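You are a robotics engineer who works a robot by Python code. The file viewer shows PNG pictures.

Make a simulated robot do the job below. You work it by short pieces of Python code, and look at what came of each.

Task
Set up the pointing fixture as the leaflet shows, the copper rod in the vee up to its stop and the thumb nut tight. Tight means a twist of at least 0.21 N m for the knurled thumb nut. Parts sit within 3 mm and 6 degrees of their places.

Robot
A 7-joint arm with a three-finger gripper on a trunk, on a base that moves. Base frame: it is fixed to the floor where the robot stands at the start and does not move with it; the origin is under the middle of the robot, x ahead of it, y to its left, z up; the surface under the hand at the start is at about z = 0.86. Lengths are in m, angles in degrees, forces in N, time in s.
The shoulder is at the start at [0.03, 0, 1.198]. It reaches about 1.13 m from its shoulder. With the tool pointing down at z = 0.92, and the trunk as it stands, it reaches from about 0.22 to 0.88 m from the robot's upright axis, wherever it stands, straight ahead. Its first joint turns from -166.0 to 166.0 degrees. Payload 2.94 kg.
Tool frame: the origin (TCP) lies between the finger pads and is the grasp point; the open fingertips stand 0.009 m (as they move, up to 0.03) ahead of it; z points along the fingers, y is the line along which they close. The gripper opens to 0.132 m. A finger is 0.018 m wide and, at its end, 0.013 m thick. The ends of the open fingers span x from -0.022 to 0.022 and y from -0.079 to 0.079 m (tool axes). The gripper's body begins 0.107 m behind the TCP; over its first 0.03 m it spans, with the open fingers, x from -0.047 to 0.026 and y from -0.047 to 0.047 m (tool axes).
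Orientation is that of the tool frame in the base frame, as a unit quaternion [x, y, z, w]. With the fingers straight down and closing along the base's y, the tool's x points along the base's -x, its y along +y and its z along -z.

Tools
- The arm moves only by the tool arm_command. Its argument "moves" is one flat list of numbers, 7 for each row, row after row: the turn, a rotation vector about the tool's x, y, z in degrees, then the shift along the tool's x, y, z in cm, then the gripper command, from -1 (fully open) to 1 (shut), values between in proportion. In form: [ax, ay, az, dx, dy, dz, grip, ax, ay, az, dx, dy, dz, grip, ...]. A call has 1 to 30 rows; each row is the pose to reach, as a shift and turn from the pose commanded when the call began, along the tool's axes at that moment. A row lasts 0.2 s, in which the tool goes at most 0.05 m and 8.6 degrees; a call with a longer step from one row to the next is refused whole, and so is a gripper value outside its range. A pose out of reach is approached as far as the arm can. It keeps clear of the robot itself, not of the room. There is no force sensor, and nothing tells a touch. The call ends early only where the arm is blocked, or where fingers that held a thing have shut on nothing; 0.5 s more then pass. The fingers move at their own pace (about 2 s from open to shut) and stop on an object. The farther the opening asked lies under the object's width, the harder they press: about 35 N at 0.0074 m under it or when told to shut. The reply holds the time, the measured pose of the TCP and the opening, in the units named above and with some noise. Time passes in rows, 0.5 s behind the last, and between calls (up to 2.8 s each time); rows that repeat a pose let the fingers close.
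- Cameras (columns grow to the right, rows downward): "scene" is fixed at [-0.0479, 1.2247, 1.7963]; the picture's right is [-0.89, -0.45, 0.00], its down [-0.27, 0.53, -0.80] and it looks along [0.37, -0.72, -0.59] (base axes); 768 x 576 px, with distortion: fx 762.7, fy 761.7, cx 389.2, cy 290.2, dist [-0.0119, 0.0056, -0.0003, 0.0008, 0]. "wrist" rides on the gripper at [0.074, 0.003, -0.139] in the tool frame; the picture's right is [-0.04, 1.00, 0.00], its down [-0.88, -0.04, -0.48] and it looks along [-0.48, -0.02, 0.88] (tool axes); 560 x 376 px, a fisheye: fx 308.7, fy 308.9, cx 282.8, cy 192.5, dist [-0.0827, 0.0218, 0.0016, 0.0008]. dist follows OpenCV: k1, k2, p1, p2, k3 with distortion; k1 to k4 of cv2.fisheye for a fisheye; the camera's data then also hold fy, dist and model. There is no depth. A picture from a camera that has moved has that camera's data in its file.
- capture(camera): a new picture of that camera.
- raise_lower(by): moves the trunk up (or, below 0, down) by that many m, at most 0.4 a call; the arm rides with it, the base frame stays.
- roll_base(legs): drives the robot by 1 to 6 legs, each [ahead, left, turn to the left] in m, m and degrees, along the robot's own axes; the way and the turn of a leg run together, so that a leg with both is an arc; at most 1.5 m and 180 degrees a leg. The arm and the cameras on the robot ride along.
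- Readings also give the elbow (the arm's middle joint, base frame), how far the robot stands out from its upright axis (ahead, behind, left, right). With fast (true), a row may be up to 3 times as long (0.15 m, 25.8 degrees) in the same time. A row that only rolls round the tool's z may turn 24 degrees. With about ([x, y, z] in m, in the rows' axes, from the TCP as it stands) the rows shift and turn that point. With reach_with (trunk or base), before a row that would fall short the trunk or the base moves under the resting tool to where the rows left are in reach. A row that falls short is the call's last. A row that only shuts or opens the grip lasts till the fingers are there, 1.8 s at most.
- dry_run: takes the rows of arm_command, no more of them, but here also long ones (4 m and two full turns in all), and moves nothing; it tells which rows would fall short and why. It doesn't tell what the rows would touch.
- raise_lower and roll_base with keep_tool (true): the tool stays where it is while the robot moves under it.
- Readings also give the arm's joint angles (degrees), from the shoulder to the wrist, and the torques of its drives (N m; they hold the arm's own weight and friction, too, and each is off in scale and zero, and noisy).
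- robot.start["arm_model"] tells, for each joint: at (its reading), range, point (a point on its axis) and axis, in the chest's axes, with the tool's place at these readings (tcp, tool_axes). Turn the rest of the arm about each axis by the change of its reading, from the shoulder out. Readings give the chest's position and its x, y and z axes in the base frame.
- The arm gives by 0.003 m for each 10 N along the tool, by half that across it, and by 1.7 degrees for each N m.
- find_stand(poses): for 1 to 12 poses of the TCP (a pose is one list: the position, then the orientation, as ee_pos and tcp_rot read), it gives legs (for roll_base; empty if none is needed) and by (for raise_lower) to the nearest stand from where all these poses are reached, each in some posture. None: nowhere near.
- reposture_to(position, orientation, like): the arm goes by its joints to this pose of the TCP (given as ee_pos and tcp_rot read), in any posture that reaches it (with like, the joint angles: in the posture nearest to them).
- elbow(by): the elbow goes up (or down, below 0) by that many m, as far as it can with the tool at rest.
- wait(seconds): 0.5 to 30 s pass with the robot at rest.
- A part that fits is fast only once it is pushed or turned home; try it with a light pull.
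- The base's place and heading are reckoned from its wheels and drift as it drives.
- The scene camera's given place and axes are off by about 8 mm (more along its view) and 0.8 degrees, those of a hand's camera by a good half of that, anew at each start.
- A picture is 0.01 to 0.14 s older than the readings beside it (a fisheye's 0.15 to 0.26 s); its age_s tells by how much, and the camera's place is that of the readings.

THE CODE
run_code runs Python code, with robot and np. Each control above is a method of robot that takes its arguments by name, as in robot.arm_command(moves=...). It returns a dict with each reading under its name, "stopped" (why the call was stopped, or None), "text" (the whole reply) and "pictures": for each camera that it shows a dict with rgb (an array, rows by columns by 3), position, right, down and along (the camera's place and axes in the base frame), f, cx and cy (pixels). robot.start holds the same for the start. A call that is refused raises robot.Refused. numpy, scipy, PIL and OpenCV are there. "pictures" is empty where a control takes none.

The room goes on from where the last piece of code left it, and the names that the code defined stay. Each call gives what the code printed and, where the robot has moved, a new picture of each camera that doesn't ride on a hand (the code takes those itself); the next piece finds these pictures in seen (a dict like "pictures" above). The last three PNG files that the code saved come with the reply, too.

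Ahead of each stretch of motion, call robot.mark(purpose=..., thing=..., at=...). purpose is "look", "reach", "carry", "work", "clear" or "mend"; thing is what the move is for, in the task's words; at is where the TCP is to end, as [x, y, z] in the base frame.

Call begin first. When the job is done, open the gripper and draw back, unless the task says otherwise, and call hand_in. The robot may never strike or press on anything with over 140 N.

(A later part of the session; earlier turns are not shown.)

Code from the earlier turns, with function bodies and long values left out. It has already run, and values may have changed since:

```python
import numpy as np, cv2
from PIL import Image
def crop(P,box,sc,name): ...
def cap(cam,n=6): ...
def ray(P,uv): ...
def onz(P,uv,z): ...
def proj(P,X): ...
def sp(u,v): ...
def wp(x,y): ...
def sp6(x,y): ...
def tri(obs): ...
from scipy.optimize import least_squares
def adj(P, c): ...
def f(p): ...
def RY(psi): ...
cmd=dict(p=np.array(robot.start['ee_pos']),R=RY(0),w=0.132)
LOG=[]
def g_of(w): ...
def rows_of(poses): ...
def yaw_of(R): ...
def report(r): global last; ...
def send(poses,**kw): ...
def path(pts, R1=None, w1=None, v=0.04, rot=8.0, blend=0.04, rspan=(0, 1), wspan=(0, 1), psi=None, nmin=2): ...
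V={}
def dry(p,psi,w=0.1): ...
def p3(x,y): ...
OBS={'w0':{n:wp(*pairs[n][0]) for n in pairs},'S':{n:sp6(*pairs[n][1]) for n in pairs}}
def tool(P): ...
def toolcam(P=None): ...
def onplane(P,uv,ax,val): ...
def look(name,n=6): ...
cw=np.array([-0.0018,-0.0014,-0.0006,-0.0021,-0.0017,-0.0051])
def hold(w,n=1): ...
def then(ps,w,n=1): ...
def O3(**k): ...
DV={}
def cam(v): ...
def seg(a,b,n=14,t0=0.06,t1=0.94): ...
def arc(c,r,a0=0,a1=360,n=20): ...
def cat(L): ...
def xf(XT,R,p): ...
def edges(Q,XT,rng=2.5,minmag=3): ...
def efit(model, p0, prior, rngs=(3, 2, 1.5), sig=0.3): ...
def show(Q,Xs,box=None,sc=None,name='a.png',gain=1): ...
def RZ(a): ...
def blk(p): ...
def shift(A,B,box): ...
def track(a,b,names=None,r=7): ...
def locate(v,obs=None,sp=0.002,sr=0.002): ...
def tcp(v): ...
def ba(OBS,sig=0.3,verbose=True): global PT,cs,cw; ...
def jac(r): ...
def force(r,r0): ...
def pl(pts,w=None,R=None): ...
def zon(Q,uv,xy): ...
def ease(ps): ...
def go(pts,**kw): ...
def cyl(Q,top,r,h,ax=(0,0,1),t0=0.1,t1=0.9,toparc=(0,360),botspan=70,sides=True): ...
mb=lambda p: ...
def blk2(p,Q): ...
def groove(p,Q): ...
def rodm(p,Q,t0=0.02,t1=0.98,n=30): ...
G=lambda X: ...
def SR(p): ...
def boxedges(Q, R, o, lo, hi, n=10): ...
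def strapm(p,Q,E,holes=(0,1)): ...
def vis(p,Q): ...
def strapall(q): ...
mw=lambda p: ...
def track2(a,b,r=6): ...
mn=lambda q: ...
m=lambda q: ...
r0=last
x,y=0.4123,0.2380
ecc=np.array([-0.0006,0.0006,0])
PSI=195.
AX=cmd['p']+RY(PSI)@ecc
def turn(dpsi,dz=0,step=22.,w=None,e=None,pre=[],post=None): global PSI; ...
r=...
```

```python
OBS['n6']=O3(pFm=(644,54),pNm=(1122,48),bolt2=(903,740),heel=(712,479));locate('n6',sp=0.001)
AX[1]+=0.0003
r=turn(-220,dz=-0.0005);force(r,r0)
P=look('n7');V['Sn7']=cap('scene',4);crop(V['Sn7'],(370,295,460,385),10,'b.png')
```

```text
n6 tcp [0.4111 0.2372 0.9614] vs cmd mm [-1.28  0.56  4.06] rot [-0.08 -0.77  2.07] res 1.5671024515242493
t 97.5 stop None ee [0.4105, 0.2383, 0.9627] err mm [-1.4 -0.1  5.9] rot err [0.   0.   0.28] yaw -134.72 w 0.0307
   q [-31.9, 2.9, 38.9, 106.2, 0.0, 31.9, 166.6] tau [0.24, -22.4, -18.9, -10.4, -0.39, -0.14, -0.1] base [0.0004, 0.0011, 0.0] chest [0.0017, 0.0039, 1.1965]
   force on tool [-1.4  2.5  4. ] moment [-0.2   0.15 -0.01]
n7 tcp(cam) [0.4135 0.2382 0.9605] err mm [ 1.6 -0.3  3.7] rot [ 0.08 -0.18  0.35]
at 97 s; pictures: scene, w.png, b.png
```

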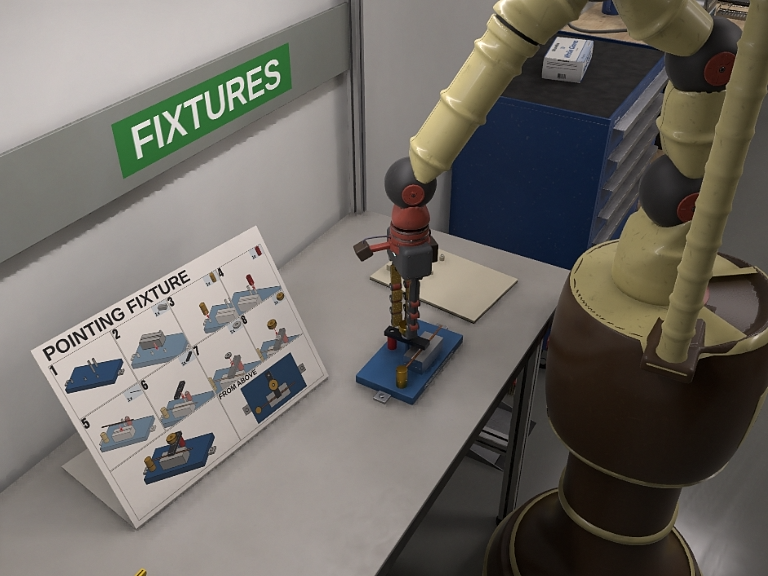

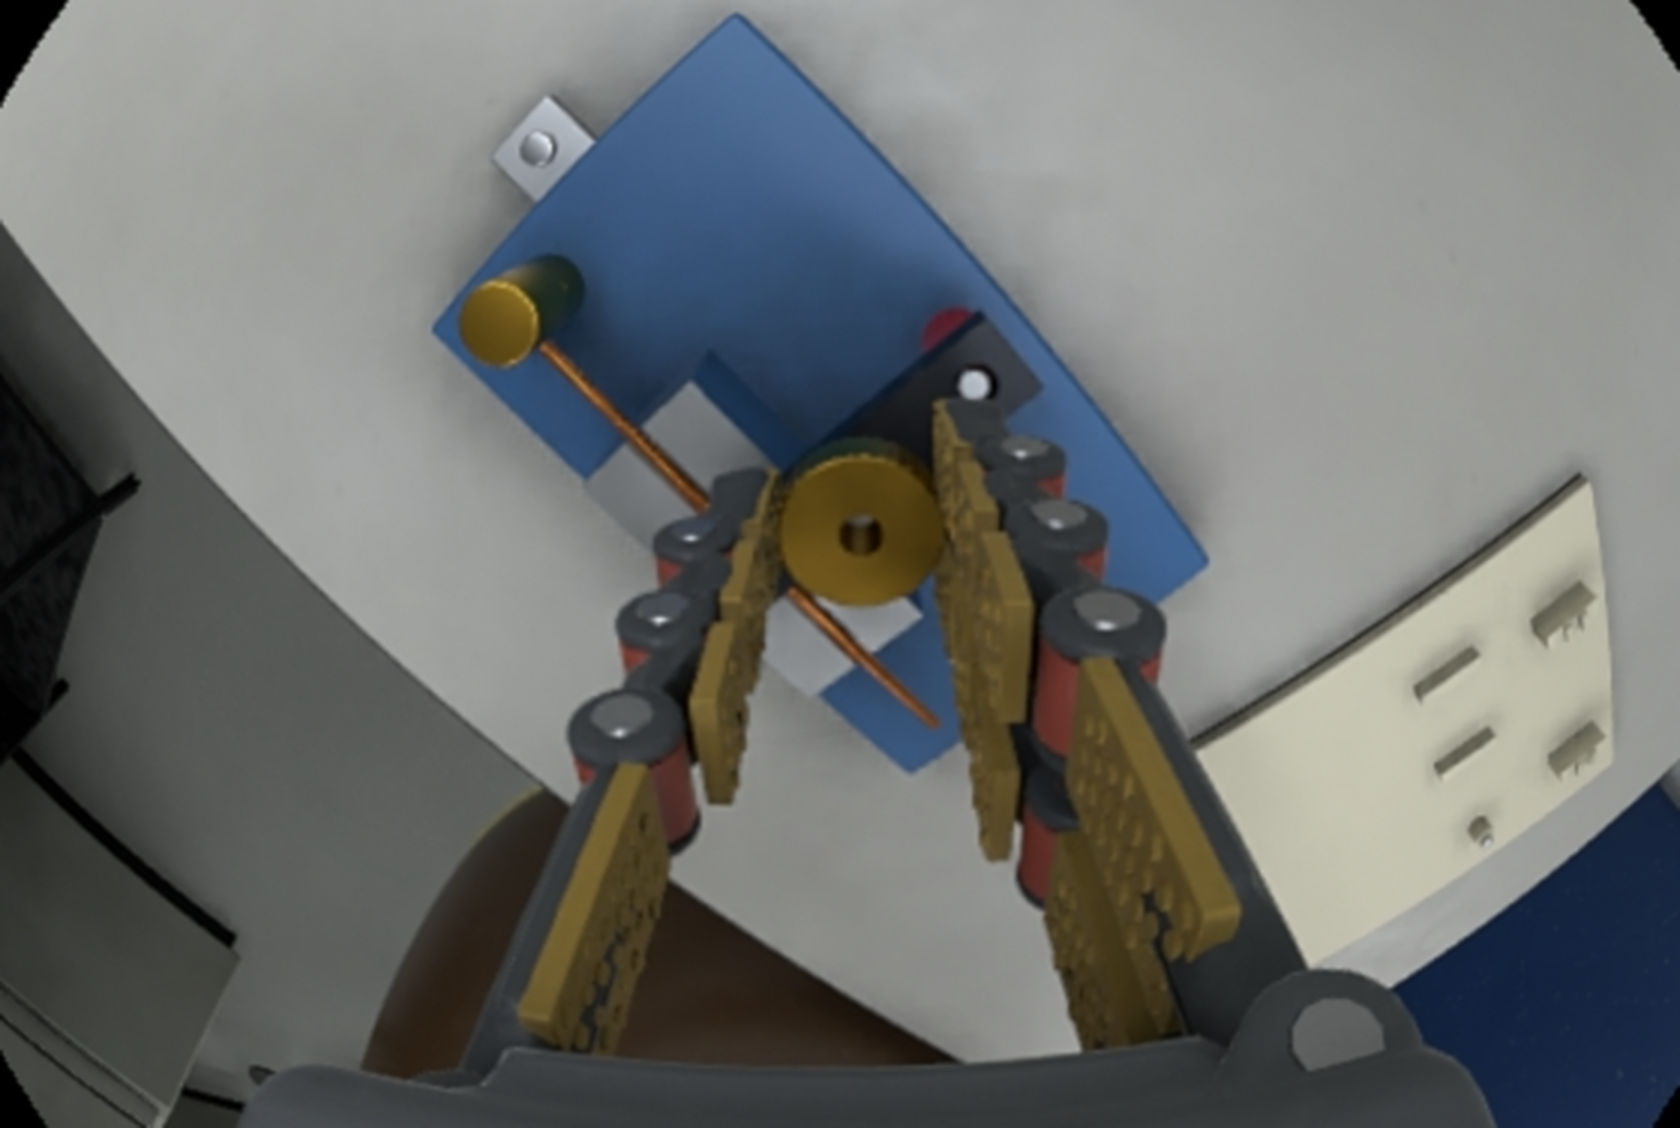

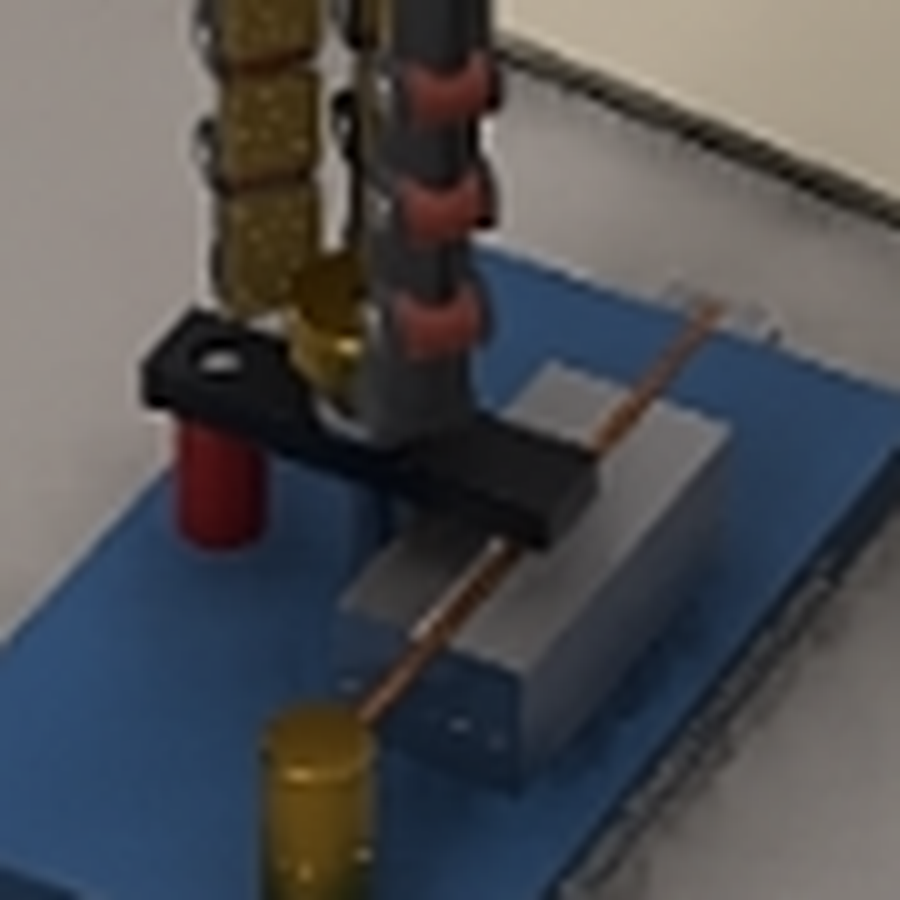

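```python
OBS['n7']=O3(pFp=(737,14),pNp=(432,329),pNm=(911,773),pFm=(1209,562),bolt2=(535,149),heel=(974,385),matB=(1591,481),ball=(1486,841),matA=(1613,762))
def locate2(v):
    # as locate, but the picture may lag in the roll about the tool's axis
    obs=OBS[v];ns=[n for n in obs if n in PT];X=np.array([PT[n] for n in ns]);U=np.array([obs[n] for n in ns]);P0=V[v];c=tool(P0)[0]
    def mk(d):
        Q=adj(P0,cw+d[:6]);Rz=RZ(d[6]);Q['position']=c+Rz@(Q['position']-c)
        for k in('right','down','along'):Q[k]=Rz@Q[k]
        return Q
    o=least_squares(lambda d:np.r_[(proj(mk(d),X)-U).ravel()/0.3,d[:3]/0.002,d[3:6]/0.002,d[6]/10],np.zeros(7),x_scale=[.001]*6+[1],loss='soft_l1')
    print(v,'lag',round(o.x[6],2),'res',round(np.abs(o.fun[:-7]).max()*0.3,2));return mk(o.x)
def nutz(Q,z0=0.943):
    q=efit(lambda q:[(Q,cat([arc(q[:3],0.0156,0,360,60),arc(q[:3],0.0039)]))],np.r_[zon(Q,p3(861,537),PT['stud'])[:2],zon(Q,p3(861,537),PT['stud'])[2]] if z0 is None else np.r_[PT['stud'][:2],z0],[.0003,.0003,.003])
    return q
for v in('n4','n5','n6','n7'):
    Q=locate2(v);print(zon(Q,p3(861,536.5),PT['stud']))
print(V['n7']['rgb'].shape)
ims=[np.array(crop(np.clip(V[v]['rgb']*1.8,0,255),(272,164,302,194),12,'a.png')) for v in('n4','n5','n6','n7')];Image.fromarray(np.hstack(ims)).save('a.png')
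```

```text
n4 lag -0.23 res 0.71
[0.412  0.2389 0.9458]
n5 lag -0.08 res 0.68
[0.4122 0.2383 0.9435]
n6 lag 2.35 res 1.59
[0.4118 0.2382 0.9424]
n7 lag 1.56 res 0.89
[0.4121 0.2383 0.9427]
(376, 560, 3)
at 97 s; pictures: a.png
```

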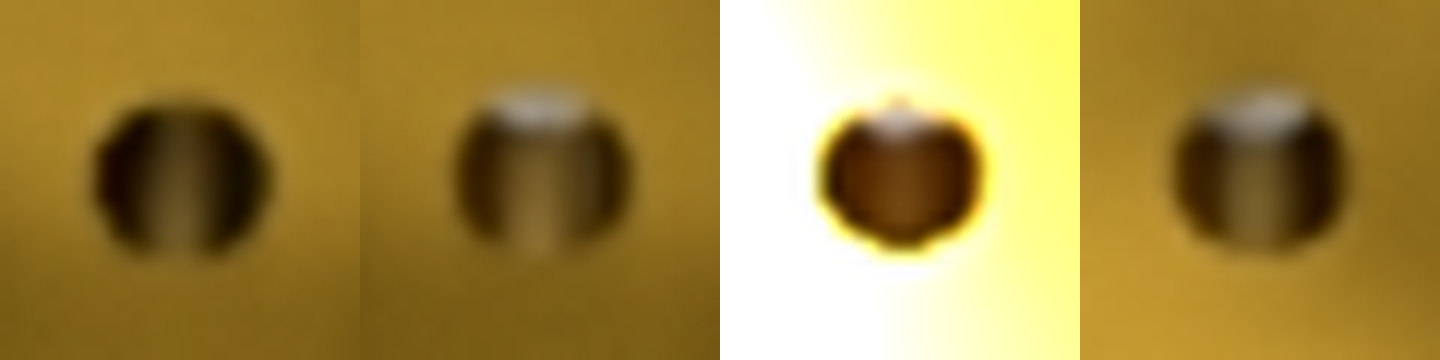

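```python
def regrip(z,w=0.0278,psi=195.):
    a=cmd['p'].copy();a[2]=z
    return turn(psi-PSI,step=23.6,pre=pl([a])+pl([a],w=0.041) if abs(z-cmd['p'][2])>0.001 else hold(0.041),dz=0 if abs(z-cmd['p'][2])>0.001 else z-cmd['p'][2],post=w)
def meas(v,ref='n7'):
    OBS[v]=track2(ref,v);Q=locate2(v)
    T=toolcam();T['rgb']=V[v]['rgb']
    q=efit(lambda q:[(T,cat([arc([q[0],q[1],0.0182],q[2],100,260,30),arc([q[0],q[1],0.0182],q[2],-60,60,20),arc([q[0],q[1],0.0182],0.0039,60,300,16)]))],[-0.001,0.0006,0.0156],[.002,.002,.0005])
    u=proj(T,[q[0],q[1],0.0182])[0];print('nut top',zon(Q,u,PT['stud']),(u+0.5)*3)
DV['n7']=np.zeros(6)
meas('n7')
robot.mark(purpose='work',thing='knurled thumb nut',at=[0.4122,0.2382,0.9565])
r=regrip(0.9585);force(r,r0)
r=turn(-330,dz=-0.0014);force(r,r0)
P=look('n8');meas('n8')
ims=[np.array(crop(np.clip(V[v]['rgb']*1.8,0,255),(272,164,302,194),12,'a.png')) for v in('n5','n7','n8')];Image.fromarray(np.hstack(ims)).save('a.png')
```

```text
n7 lag 1.56 res 0.89
fit [-0.0002  0.0007  0.016 ] sd [0.     0.0001 0.    ] med res px 0.22 n 65
nut top [0.4121 0.2383 0.9416] [861.149  534.0524]
t 102.2 stop None ee [0.4131, 0.239, 0.9613] err mm [0.8 0.7 2.8] rot err [-0.07 -0.36  0.17] yaw -164.83 w 0.0313
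   q [-32.0, 2.9, 38.8, 106.5, -0.4, 31.5, -162.9] tau [0.84, -23.69, -20.3, -10.11, -0.42, 0.21, -0.16] base [0.0004, 0.0011, 0.0] chest [0.003, 0.0031, 1.1973]
   force on tool [-0.3  4.1  0. ] moment [-0.35  0.16 -0.06]
t 105.7 stop None ee [0.4113, 0.239, 0.96] err mm [-0.6  0.6  2.9] rot err [-0.04  0.11 -0.08] yaw -135.08 w 0.031
   q [-32.0, 3.2, 38.6, 106.4, 0.1, 31.6, 166.9] tau [-2.46, -24.2, -20.83, -11.22, 0.08, 0.36, -0.24] base [0.0004, 0.0011, 0.0] chest [0.0042, 0.0034, 1.1957]
   force on tool [ 2.4 -1.1 -1.9] moment [-0.04  0.12 -0.15]
n8 tcp(cam) [0.412  0.2395 0.9584] err mm [0.2 1.1 1.3] rot [ 0.06  0.16 -0.04]
n8 lag 1.76 res 0.75
fit [-0.0006  0.0007  0.0161] sd [0.0001 0.0001 0.    ] med res px 0.37 n 62
nut top [0.4122 0.2382 0.9399] [861.723  535.8228]
at 106 s; pictures: scene, w.png, a.png
```

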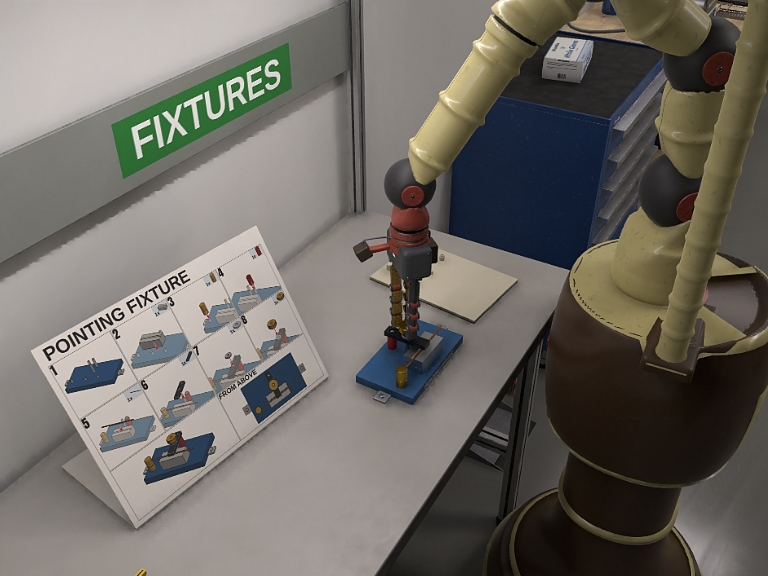

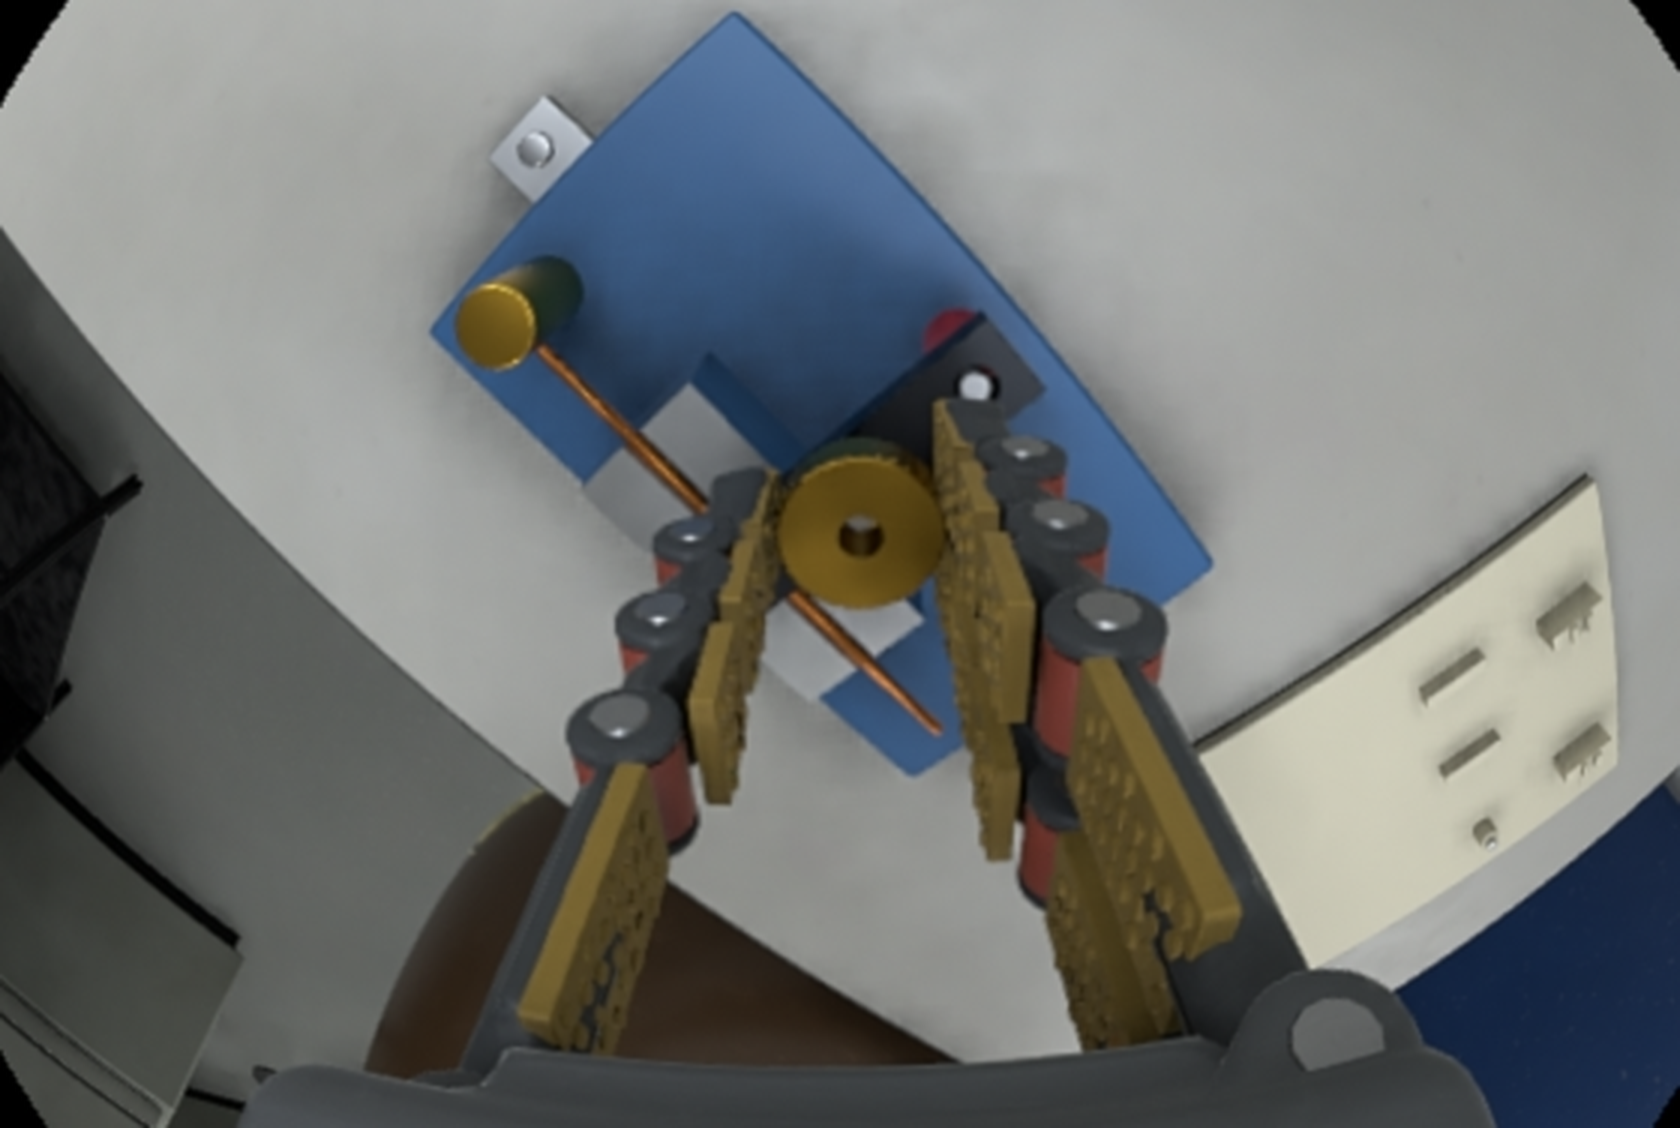

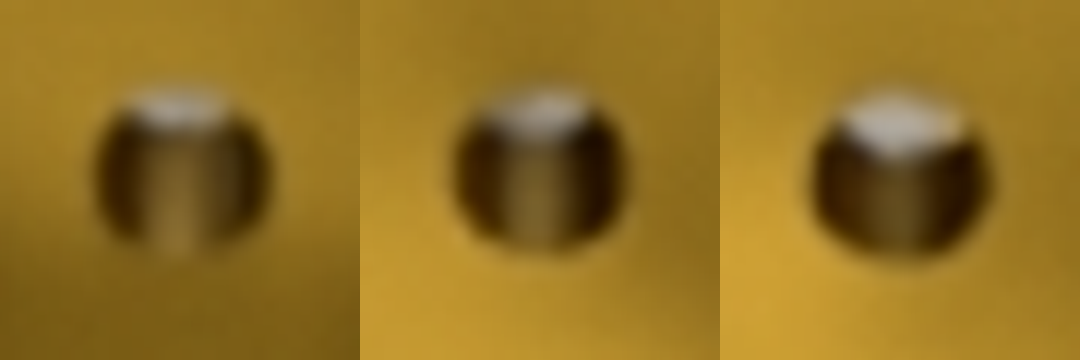

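```python
t7=[r_['joint torques'][6] for c_,r_ in LOG];Z7=np.median(t7);print(Z7,np.std(t7))
r=regrip(0.9566)
for dp in(-165,-88,-77):
    r=turn(dp,dz=dp/360*0.0019);tw=r['joint torques'][6]-Z7;print('   twist',round(tw,2))
    if abs(tw)>0.14: break
force(r,r0)
P=look('n9')
if PSI<-130: meas('n9')
ims=[np.array(crop(np.clip(V[v]['rgb']*1.8,0,255),(272,164,302,194),12,'a.png')) for v in('n7','n8','n9')];Image.fromarray(np.hstack(ims)).save('a.png')
```

```text
-0.125 0.049890412450067693
t 110.2 stop None ee [0.4116, 0.238, 0.9608] err mm [-0.7 -0.3  4.2] rot err [-0.24  0.08  0.06] yaw -164.94 w 0.031
   q [-32.0, 3.4, 38.4, 106.6, -0.3, 31.6, -162.7] tau [-0.87, -24.26, -19.88, -10.07, -0.35, 0.73, -0.18] base [0.0004, 0.0011, 0.0] chest [0.0041, 0.0039, 1.1957]
t 112.2 stop None ee [0.4108, 0.2365, 0.9585] err mm [-0.9 -0.2  2.8] rot err [ 0.    0.   -0.34] yaw 29.66 w 0.031
   q [-31.8, 3.2, 38.7, 106.6, 0.1, 31.2, 2.0] tau [1.06, -22.34, -19.91, -10.32, -0.31, 0.27, -0.1] base [0.0004, 0.0011, 0.0] chest [0.0035, 0.0033, 1.196]
   twist 0.02
t 113.5 stop None ee [0.4115, 0.2376, 0.9585] err mm [ 0.5 -0.2  3.2] rot err [ 0.1  -0.06 -0.31] yaw -58.31 w 0.031
   q [-31.9, 3.2, 38.7, 106.7, 0.1, 31.2, 90.1] tau [-1.63, -22.74, -17.53, -8.88, 0.0, 0.72, -0.18] base [0.0004, 0.0011, 0.0] chest [0.0046, 0.0024, 1.1956]
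   twist -0.05
t 114.6 stop None ee [0.4115, 0.2389, 0.9569] err mm [-0.4  0.5  2. ] rot err [-0.04  0.11 -0.23] yaw -135.23 w 0.031
   q [-31.8, 3.4, 38.6, 106.5, 0.3, 31.3, 166.8] tau [0.53, -24.37, -19.34, -10.25, -0.42, 0.27, -0.2] base [0.0004, 0.0011, 0.0] chest [0.0042, 0.0041, 1.196]
   twist -0.08
   force on tool [0.1 3.9 0.3] moment [-0.33  0.18 -0.1 ]
n9 tcp(cam) [0.4111 0.2376 0.9554] err mm [-0.8 -0.8  0.5] rot [ 0.13  0.07 -0.44]
n9 lag 3.05 res 0.79
fit [-0.0006  0.0007  0.0161] sd [0.     0.0001 0.    ] med res px 0.39 n 62
nut top [0.4121 0.2383 0.9392] [861.2644 535.9241]
at 115 s; pictures: scene, w.png, a.png
```

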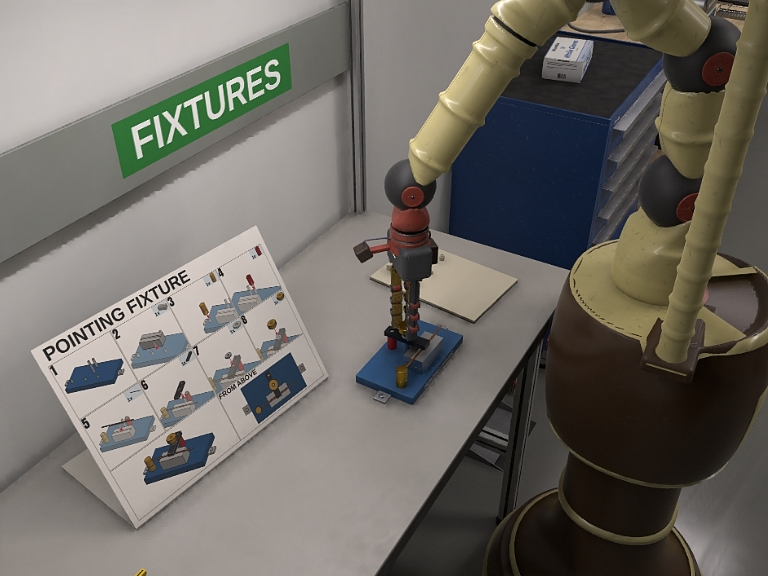

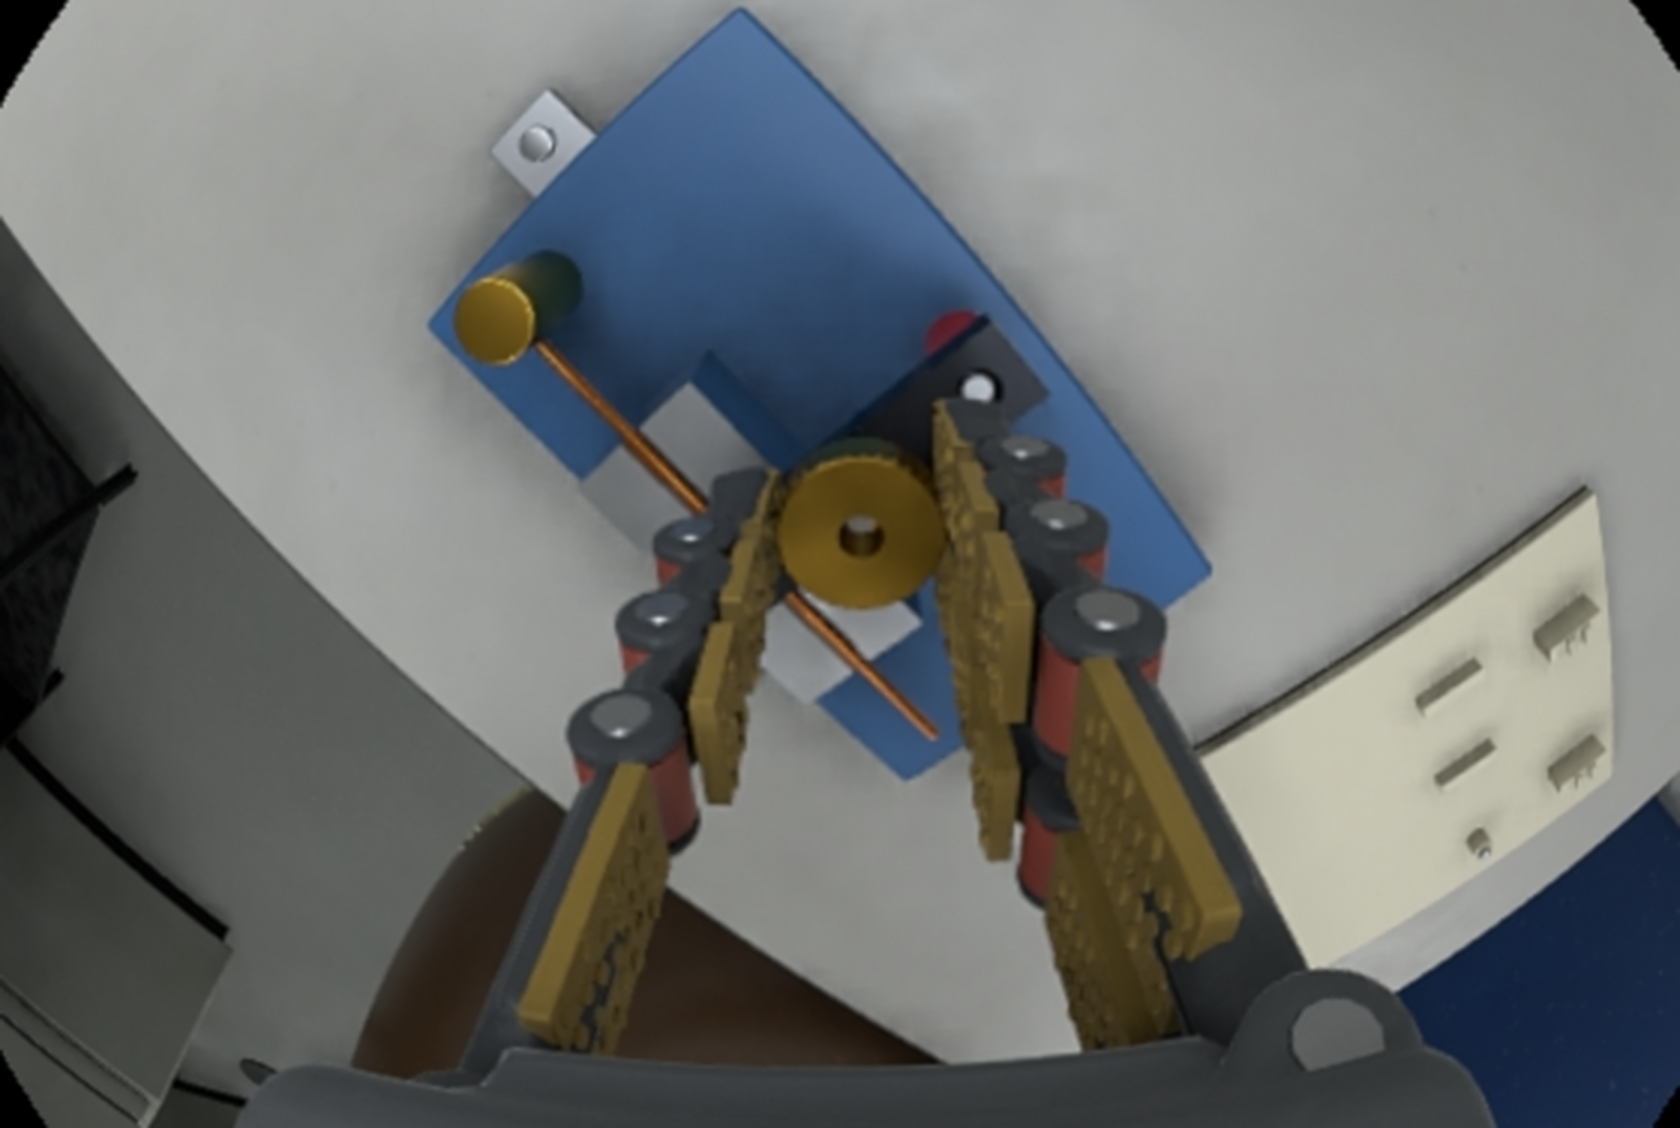

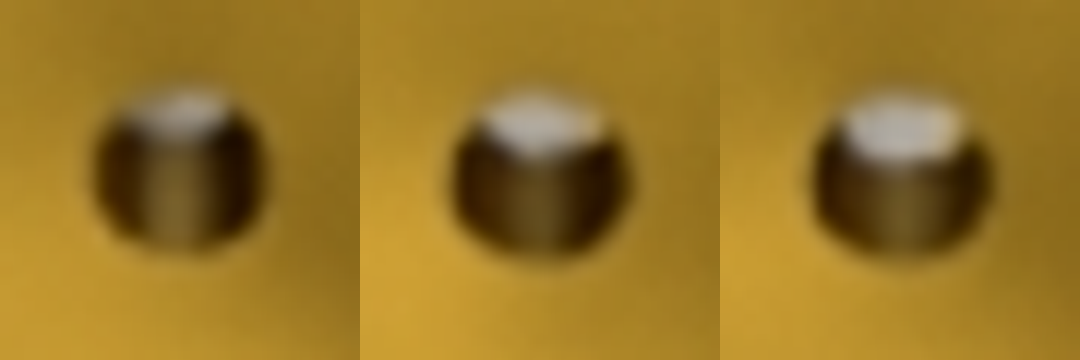

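```python
r=regrip(0.9553)
for dp in(-88,-66,-66,-66,-44):
    r=turn(dp,dz=dp/360*0.00125);tw=r['joint torques'][6]-Z7;print('   twist',round(tw,2))
    if abs(tw)>0.14: break
force(r,r0)
P=look('n10')
if PSI<-130: meas('n10')
ims=[np.array(crop(np.clip(V[v]['rgb']*1.8,0,255),(272,164,302,194),12,'a.png')) for v in('n8','n9','n10')];Image.fromarray(np.hstack(ims)).save('a.png')
```

```text
t 120.5 stop None ee [0.4118, 0.2389, 0.9573] err mm [-0.5  0.6  2. ] rot err [ 0.05  0.47 -0.05] yaw -165.05 w 0.031
   q [-31.7, 3.6, 38.4, 106.4, 0.6, 31.6, -163.8] tau [0.67, -24.32, -21.19, -11.61, -0.35, 0.07, -0.17] base [0.0004, 0.0011, 0.0] chest [0.0042, 0.0039, 1.1961]
t 121.8 stop None ee [0.4112, 0.2376, 0.9571] err mm [-1.4  0.4  2.1] rot err [ 0.07  0.09 -0.42] yaw 106.58 w 0.031
   q [-31.7, 3.5, 38.5, 106.5, 0.4, 31.3, -75.2] tau [0.34, -23.16, -18.37, -9.37, -0.37, 0.5, -0.1] base [0.0004, 0.0011, 0.0] chest [0.0043, 0.004, 1.1961]
   twist 0.02
t 122.8 stop None ee [0.4107, 0.2372, 0.9573] err mm [-1.1  0.5  2.5] rot err [ 0.25 -0.03 -0.4 ] yaw 40.6 w 0.031
   q [-31.6, 3.3, 38.6, 106.9, 0.5, 30.9, -9.6] tau [0.35, -23.69, -19.38, -9.13, -0.4, 0.66, -0.01] base [0.0004, 0.0011, 0.0] chest [0.0046, 0.0043, 1.196]
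   twist 0.12
t 123.8 stop None ee [0.4102, 0.2374, 0.957] err mm [-0.9  0.1  2.5] rot err [ 0.02  0.11 -0.18] yaw -25.18 w 0.031
   q [-31.9, 3.4, 38.4, 106.8, 0.2, 31.1, 56.9] tau [-2.09, -23.51, -18.82, -8.63, 0.0, 0.86, -0.12] base [0.0004, 0.0011, 0.0] chest [0.0046, 0.0025, 1.1966]
   twist 0.01
t 125.0 stop None ee [0.4111, 0.2383, 0.9568] err mm [-0.2  0.1  2.5] rot err [ 0.    0.   -0.46] yaw -91.46 w 0.031
   q [-32.0, 3.4, 38.4, 106.9, 0.1, 31.0, 123.2] tau [-1.28, -23.41, -19.39, -8.68, 0.12, 0.77, -0.12] base [0.0004, 0.0011, 0.0] chest [0.0047, 0.0025, 1.1967]
   twist 0.01
t 125.8 stop None ee [0.4114, 0.2386, 0.9566] err mm [-0.5  0.2  2.4] rot err [ 0.11  0.04 -0.08] yaw -135.08 w 0.031
   q [-31.9, 3.7, 38.4, 106.7, 0.2, 31.1, 166.8] tau [0.08, -22.25, -19.03, -10.15, -0.09, 0.35, -0.19] base [0.0004, 0.0011, 0.0] chest [0.0032, 0.0035, 1.1962]
   twist -0.06
   force on tool [0.3 2.2 2.4] moment [-0.3  -0.05 -0.08]
n10 tcp(cam) [0.4111 0.239  0.9553] err mm [-0.8  0.6  1.1] rot [ 0.11 -0.01 -0.1 ]
n10 lag 1.75 res 0.91
fit [-0.0006  0.0007  0.0161] sd [0.0001 0.0001 0.    ] med res px 0.34 n 59
nut top [0.4121 0.2383 0.938 ] [861.5494 535.6263]
at 126 s; pictures: scene, w.png, a.png
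```

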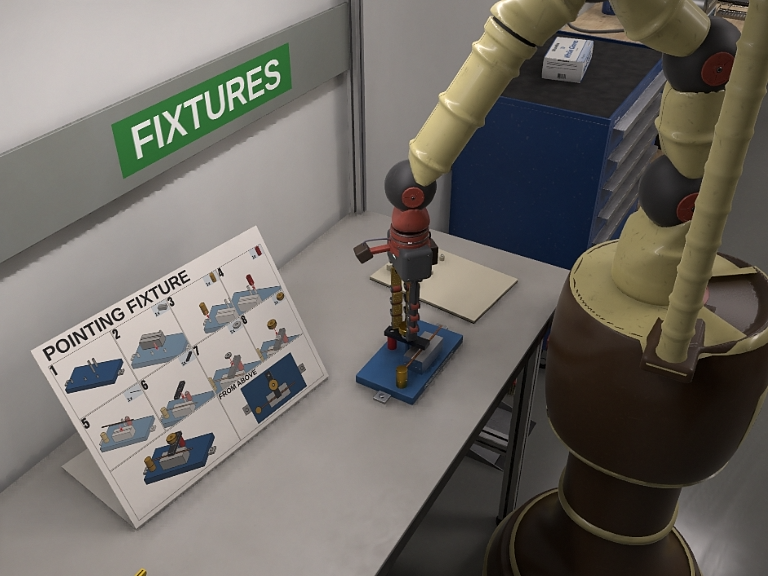

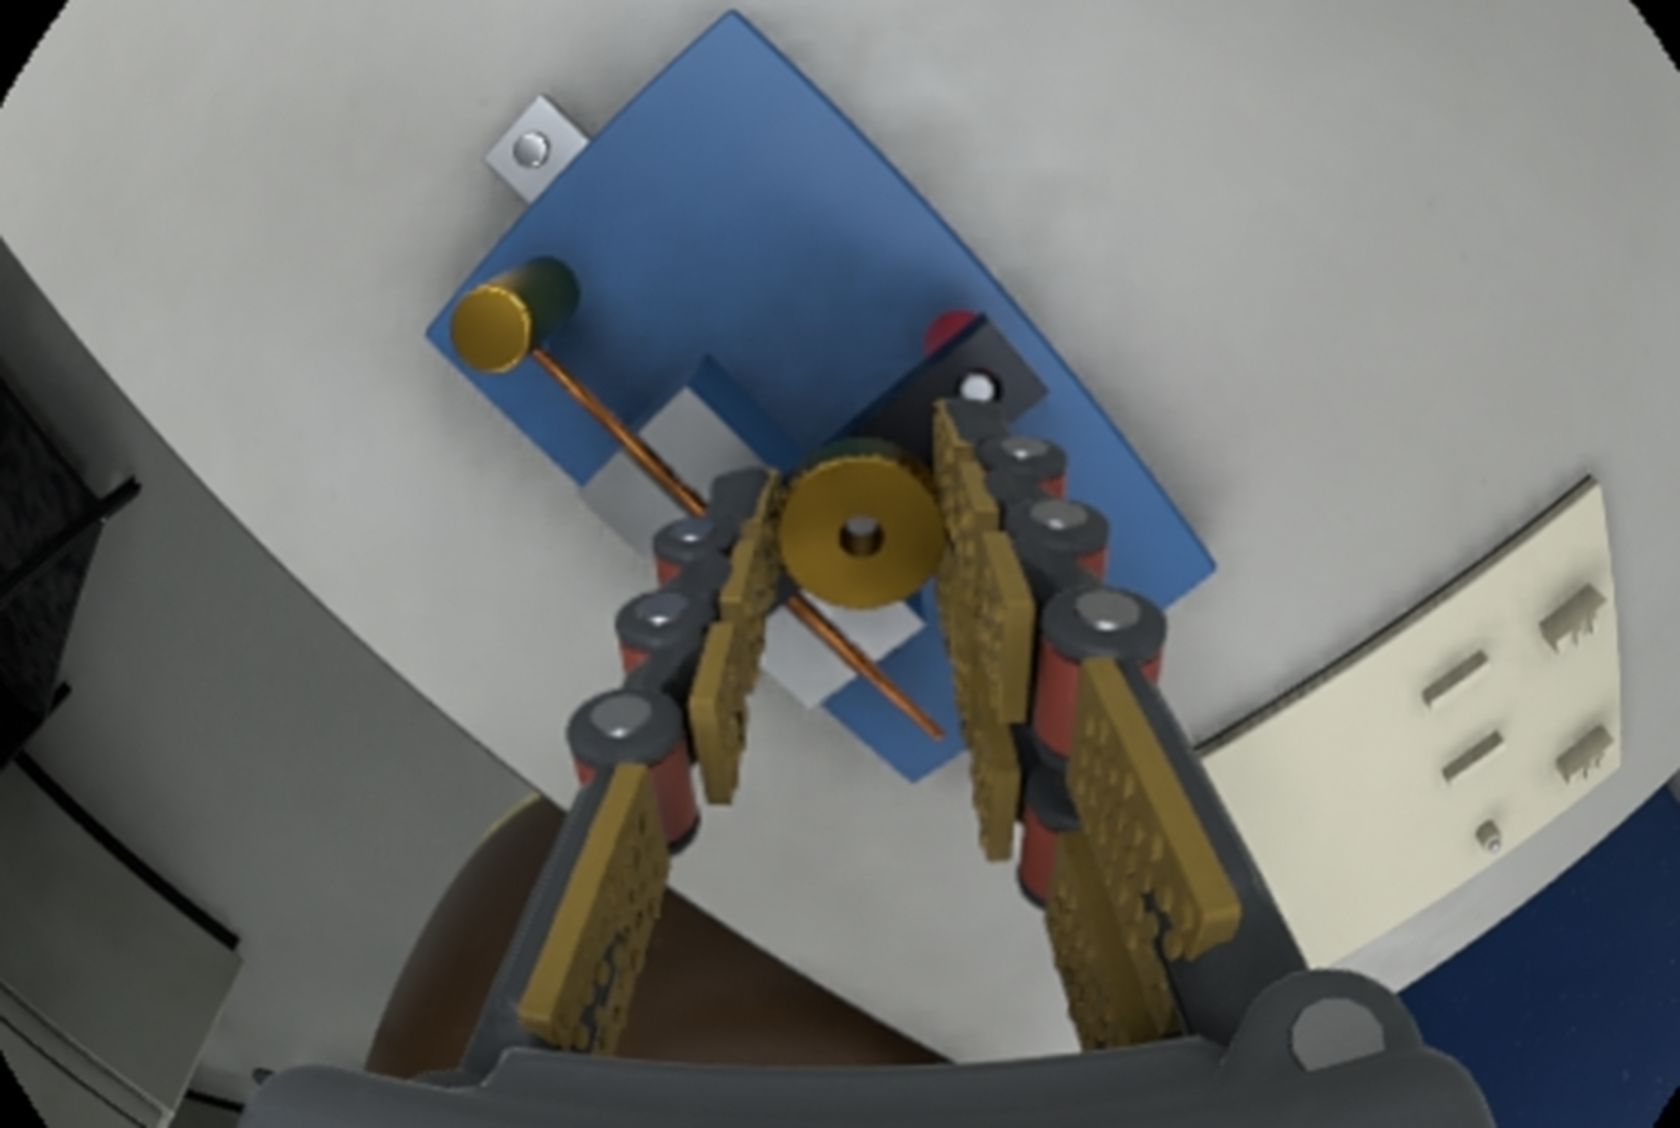

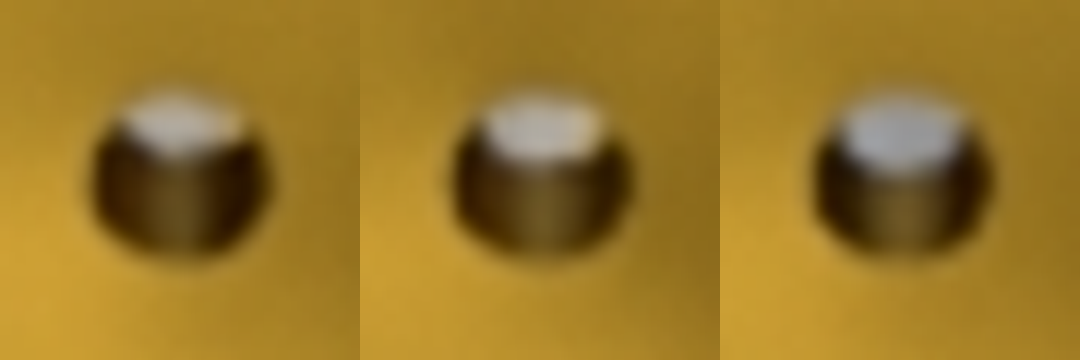

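```python
r=regrip(0.9542)
for dp in(-44,-44,-44,-44,-44,-44,-44,-22):
    r=turn(dp,dz=dp/360*0.00125);tw=r['joint torques'][6]-Z7;print('   twist',round(tw,2))
    if abs(tw)>0.14: break
force(r,r0);print(PSI)
P=look('n11')
if PSI<-130: meas('n11')
ims=[np.array(crop(np.clip(V[v]['rgb']*1.8,0,255),(272,164,302,194),12,'a.png')) for v in('n9','n10','n11')];Image.fromarray(np.hstack(ims)).save('a.png')
```

```text
t 130.8 stop None ee [0.4115, 0.2393, 0.9559] err mm [-0.8  1.   1.7] rot err [-0.01  0.11  0.17] yaw -164.83 w 0.0313
   q [-31.8, 3.7, 38.4, 106.6, 0.2, 31.1, -163.5] tau [0.33, -22.6, -18.66, -9.17, -0.42, 0.62, -0.18] base [0.0004, 0.0011, 0.0] chest [0.0035, 0.0039, 1.1962]
t 131.6 stop None ee [0.4117, 0.2379, 0.9554] err mm [-1.   0.1  1.4] rot err [ 0.11 -0.03 -0.18] yaw 150.82 w 0.0313
   q [-31.7, 3.6, 38.5, 106.7, 0.3, 30.8, -119.4] tau [-0.42, -22.38, -18.64, -8.13, -0.2, 0.89, -0.28] base [0.0004, 0.0011, 0.0] chest [0.0036, 0.0037, 1.1962]
   twist -0.16
   force on tool [3.2 3.4 1.4] moment [-0.34  0.18 -0.18]
151.0
n11 tcp(cam) [0.4128 0.2374 0.9558] err mm [ 0.1 -0.4  1.7] rot [ 0.16 -0.14 -0.26]
at 132 s; pictures: scene, w.png, a.png
```

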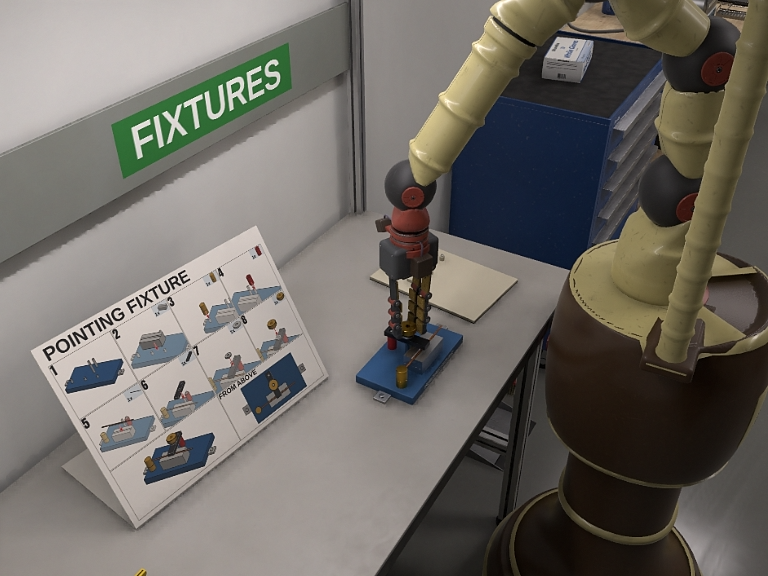

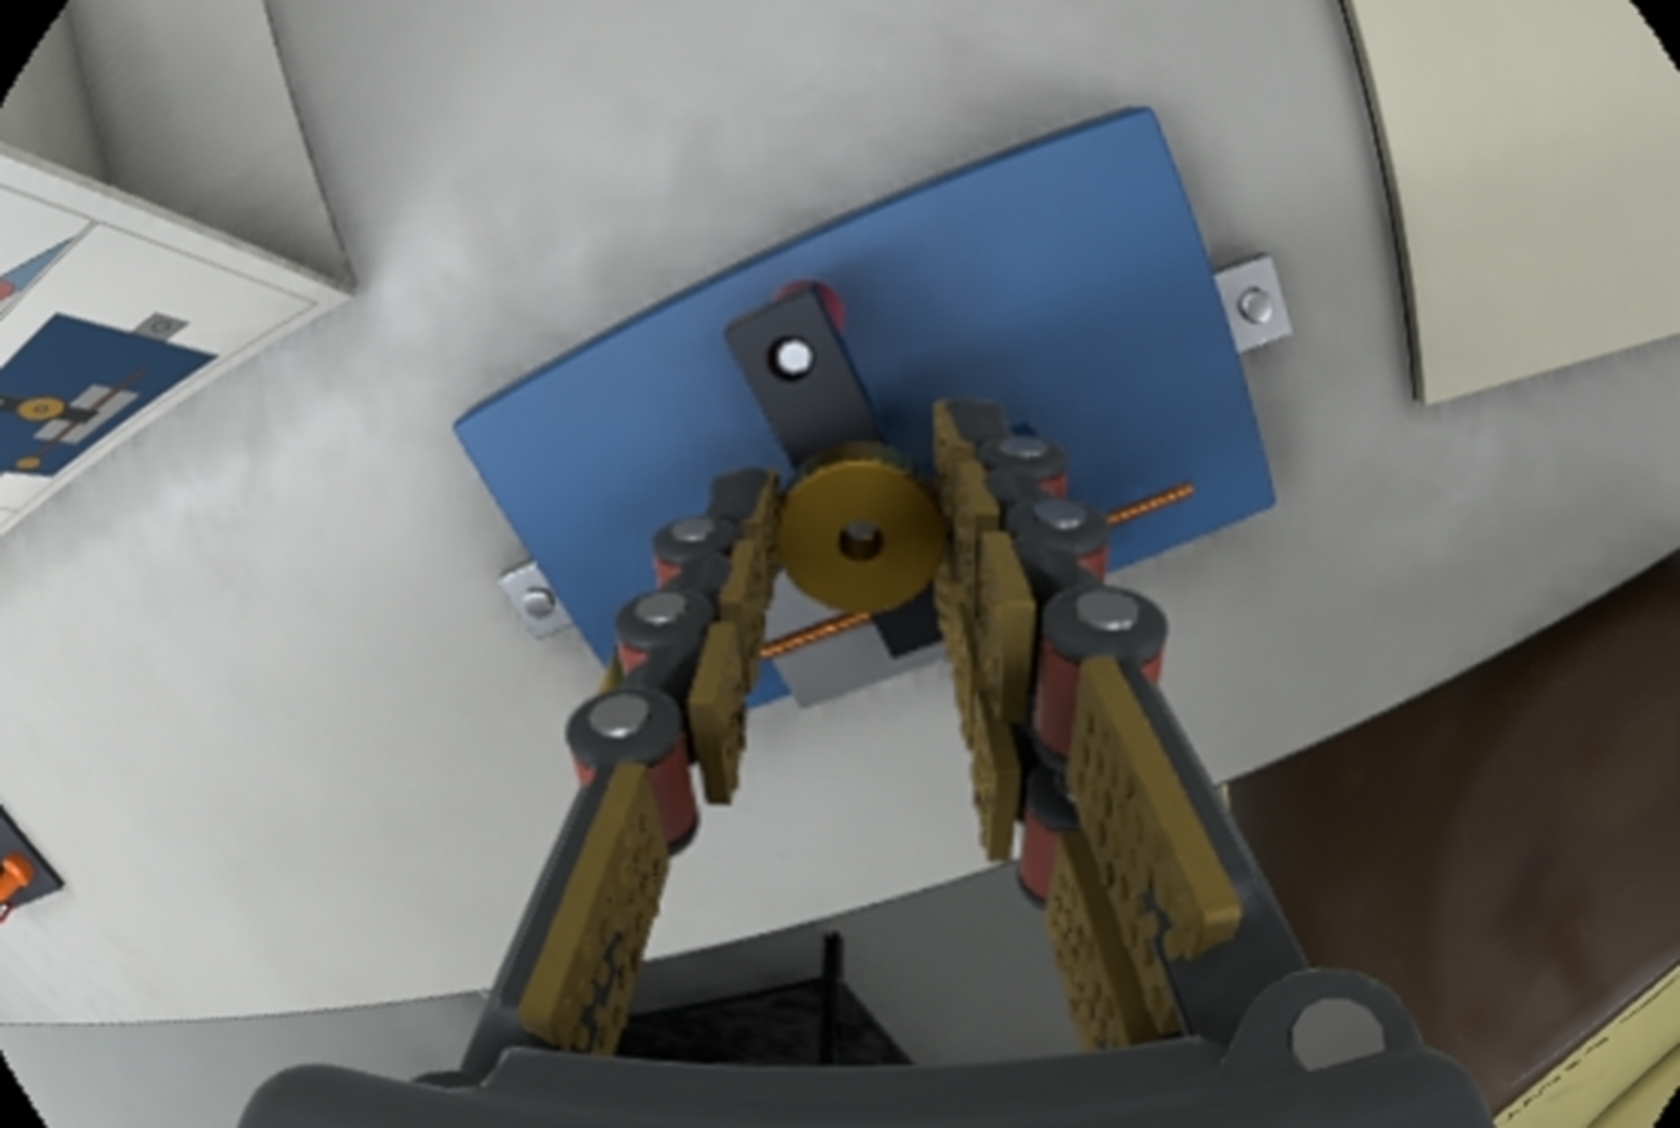

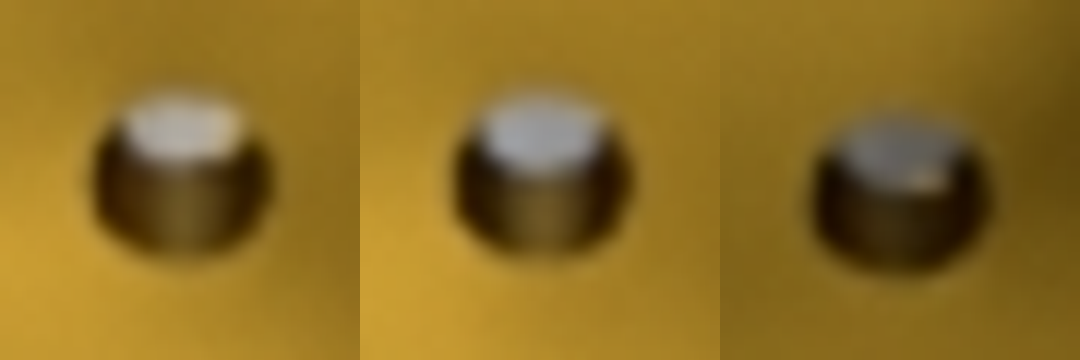

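```python
for dp in(-44,-44,-44,-44,-44,-44,-22):
    r=turn(dp,dz=dp/360*0.00125);tw=r['joint torques'][6]-Z7;print('   twist',round(tw,2))
    if tw>0.15 or tw<-0.25: break
force(r,r0);print(PSI)
P=look('n12')
if PSI<-130: meas('n12')
ims=[np.array(crop(np.clip(V[v]['rgb']*1.8,0,255),(272,164,302,194),12,'a.png')) for v in('n9','n10','n12')];Image.fromarray(np.hstack(ims)).save('a.png')
```

```text
t 132.5 stop None ee [0.4105, 0.2369, 0.9557] err mm [-2.1 -0.3  1.8] rot err [ 0.25 -0.04 -0.33] yaw 106.67 w 0.0313
   q [-31.7, 3.4, 38.5, 106.9, 0.2, 30.6, -75.2] tau [0.38, -23.58, -18.97, -9.09, -0.36, 0.88, -0.09] base [0.0004, 0.0011, 0.0] chest [0.0048, 0.0055, 1.1967]
   twist 0.04
t 133.2 stop None ee [0.4113, 0.2376, 0.9558] err mm [-0.8  0.8  2.1] rot err [ 0.02 -0.26 -0.17] yaw 62.83 w 0.0313
   q [-31.7, 3.4, 38.6, 106.9, -0.1, 30.6, -31.0] tau [0.78, -22.85, -19.36, -10.52, -0.51, 0.52, -0.08] base [0.0004, 0.0011, 0.0] chest [0.0043, 0.0055, 1.1967]
   twist 0.04
t 134.1 stop None ee [0.4105, 0.2371, 0.9563] err mm [-1.   0.3  2.7] rot err [-0.11 -0.02 -0.36] yaw 18.64 w 0.0313
   q [-31.8, 3.4, 38.6, 106.9, -0.1, 30.8, 13.3] tau [0.75, -22.96, -19.79, -9.8, -0.52, 0.68, -0.12] base [0.0004, 0.0011, 0.0] chest [0.0045, 0.0057, 1.1967]
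   twist 0.01
t 134.9 stop None ee [0.4097, 0.2383, 0.9548] err mm [-1.4  1.   1.4] rot err [ 0.02  0.11 -0.29] yaw -25.29 w 0.0313
   q [-31.8, 3.4, 38.6, 106.8, 0.2, 31.0, 56.9] tau [0.69, -23.09, -18.6, -8.44, -0.55, 1.18, -0.01] base [0.0004, 0.0011, 0.0] chest [0.0049, 0.0059, 1.1967]
   twist 0.12
t 135.6 stop None ee [0.4101, 0.2388, 0.9546] err mm [-1.   0.9  1.3] rot err [ 0.38  0.15 -0.22] yaw -69.22 w 0.0313
   q [-31.7, 3.5, 38.6, 106.7, 0.8, 30.9, 100.2] tau [-0.29, -22.32, -17.67, -8.1, -0.43, 0.93, -0.08] base [0.0004, 0.0011, 0.0] chest [0.0047, 0.0054, 1.1967]
   twist 0.04
t 136.5 stop None ee [0.4103, 0.2385, 0.9555] err mm [-1.3  0.1  2.4] rot err [ 0.32 -0.06 -0.41] yaw -113.41 w 0.0309
   q [-31.7, 3.5, 38.7, 106.8, 0.7, 30.6, 144.6] tau [0.11, -22.05, -17.98, -8.76, -0.37, 0.99, -0.15] base [0.0004, 0.0011, 0.0] chest [0.0046, 0.0053, 1.1967]
   twist -0.02
t 137.1 stop None ee [0.4103, 0.2385, 0.9554] err mm [-1.6  0.1  2.3] rot err [ 0.19 -0.17 -0.23] yaw -135.23 w 0.0309
   q [-31.9, 3.4, 38.7, 106.8, 0.1, 30.5, 166.9] tau [-0.14, -22.29, -17.31, -8.77, -0.5, 0.89, -0.1] base [0.0004, 0.0011, 0.0] chest [0.0045, 0.0053, 1.1967]
   twist 0.02
   force on tool [1.7 4.3 2.9] moment [-0.06  0.18 -0.01]
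-135.0
n12 tcp(cam) [0.4117 0.2381 0.9544] err mm [-0.2 -0.3  1.4] rot [ 0.2  -0.23 -0.16]
n12 lag 1.98 res 0.8
fit [-0.0009  0.0007  0.0162] sd [0.     0.0001 0.    ] med res px 0.25 n 60
nut top [0.4122 0.2382 0.937 ] [861.4373 537.0733]
at 137 s; pictures: scene, w.png, a.png
```

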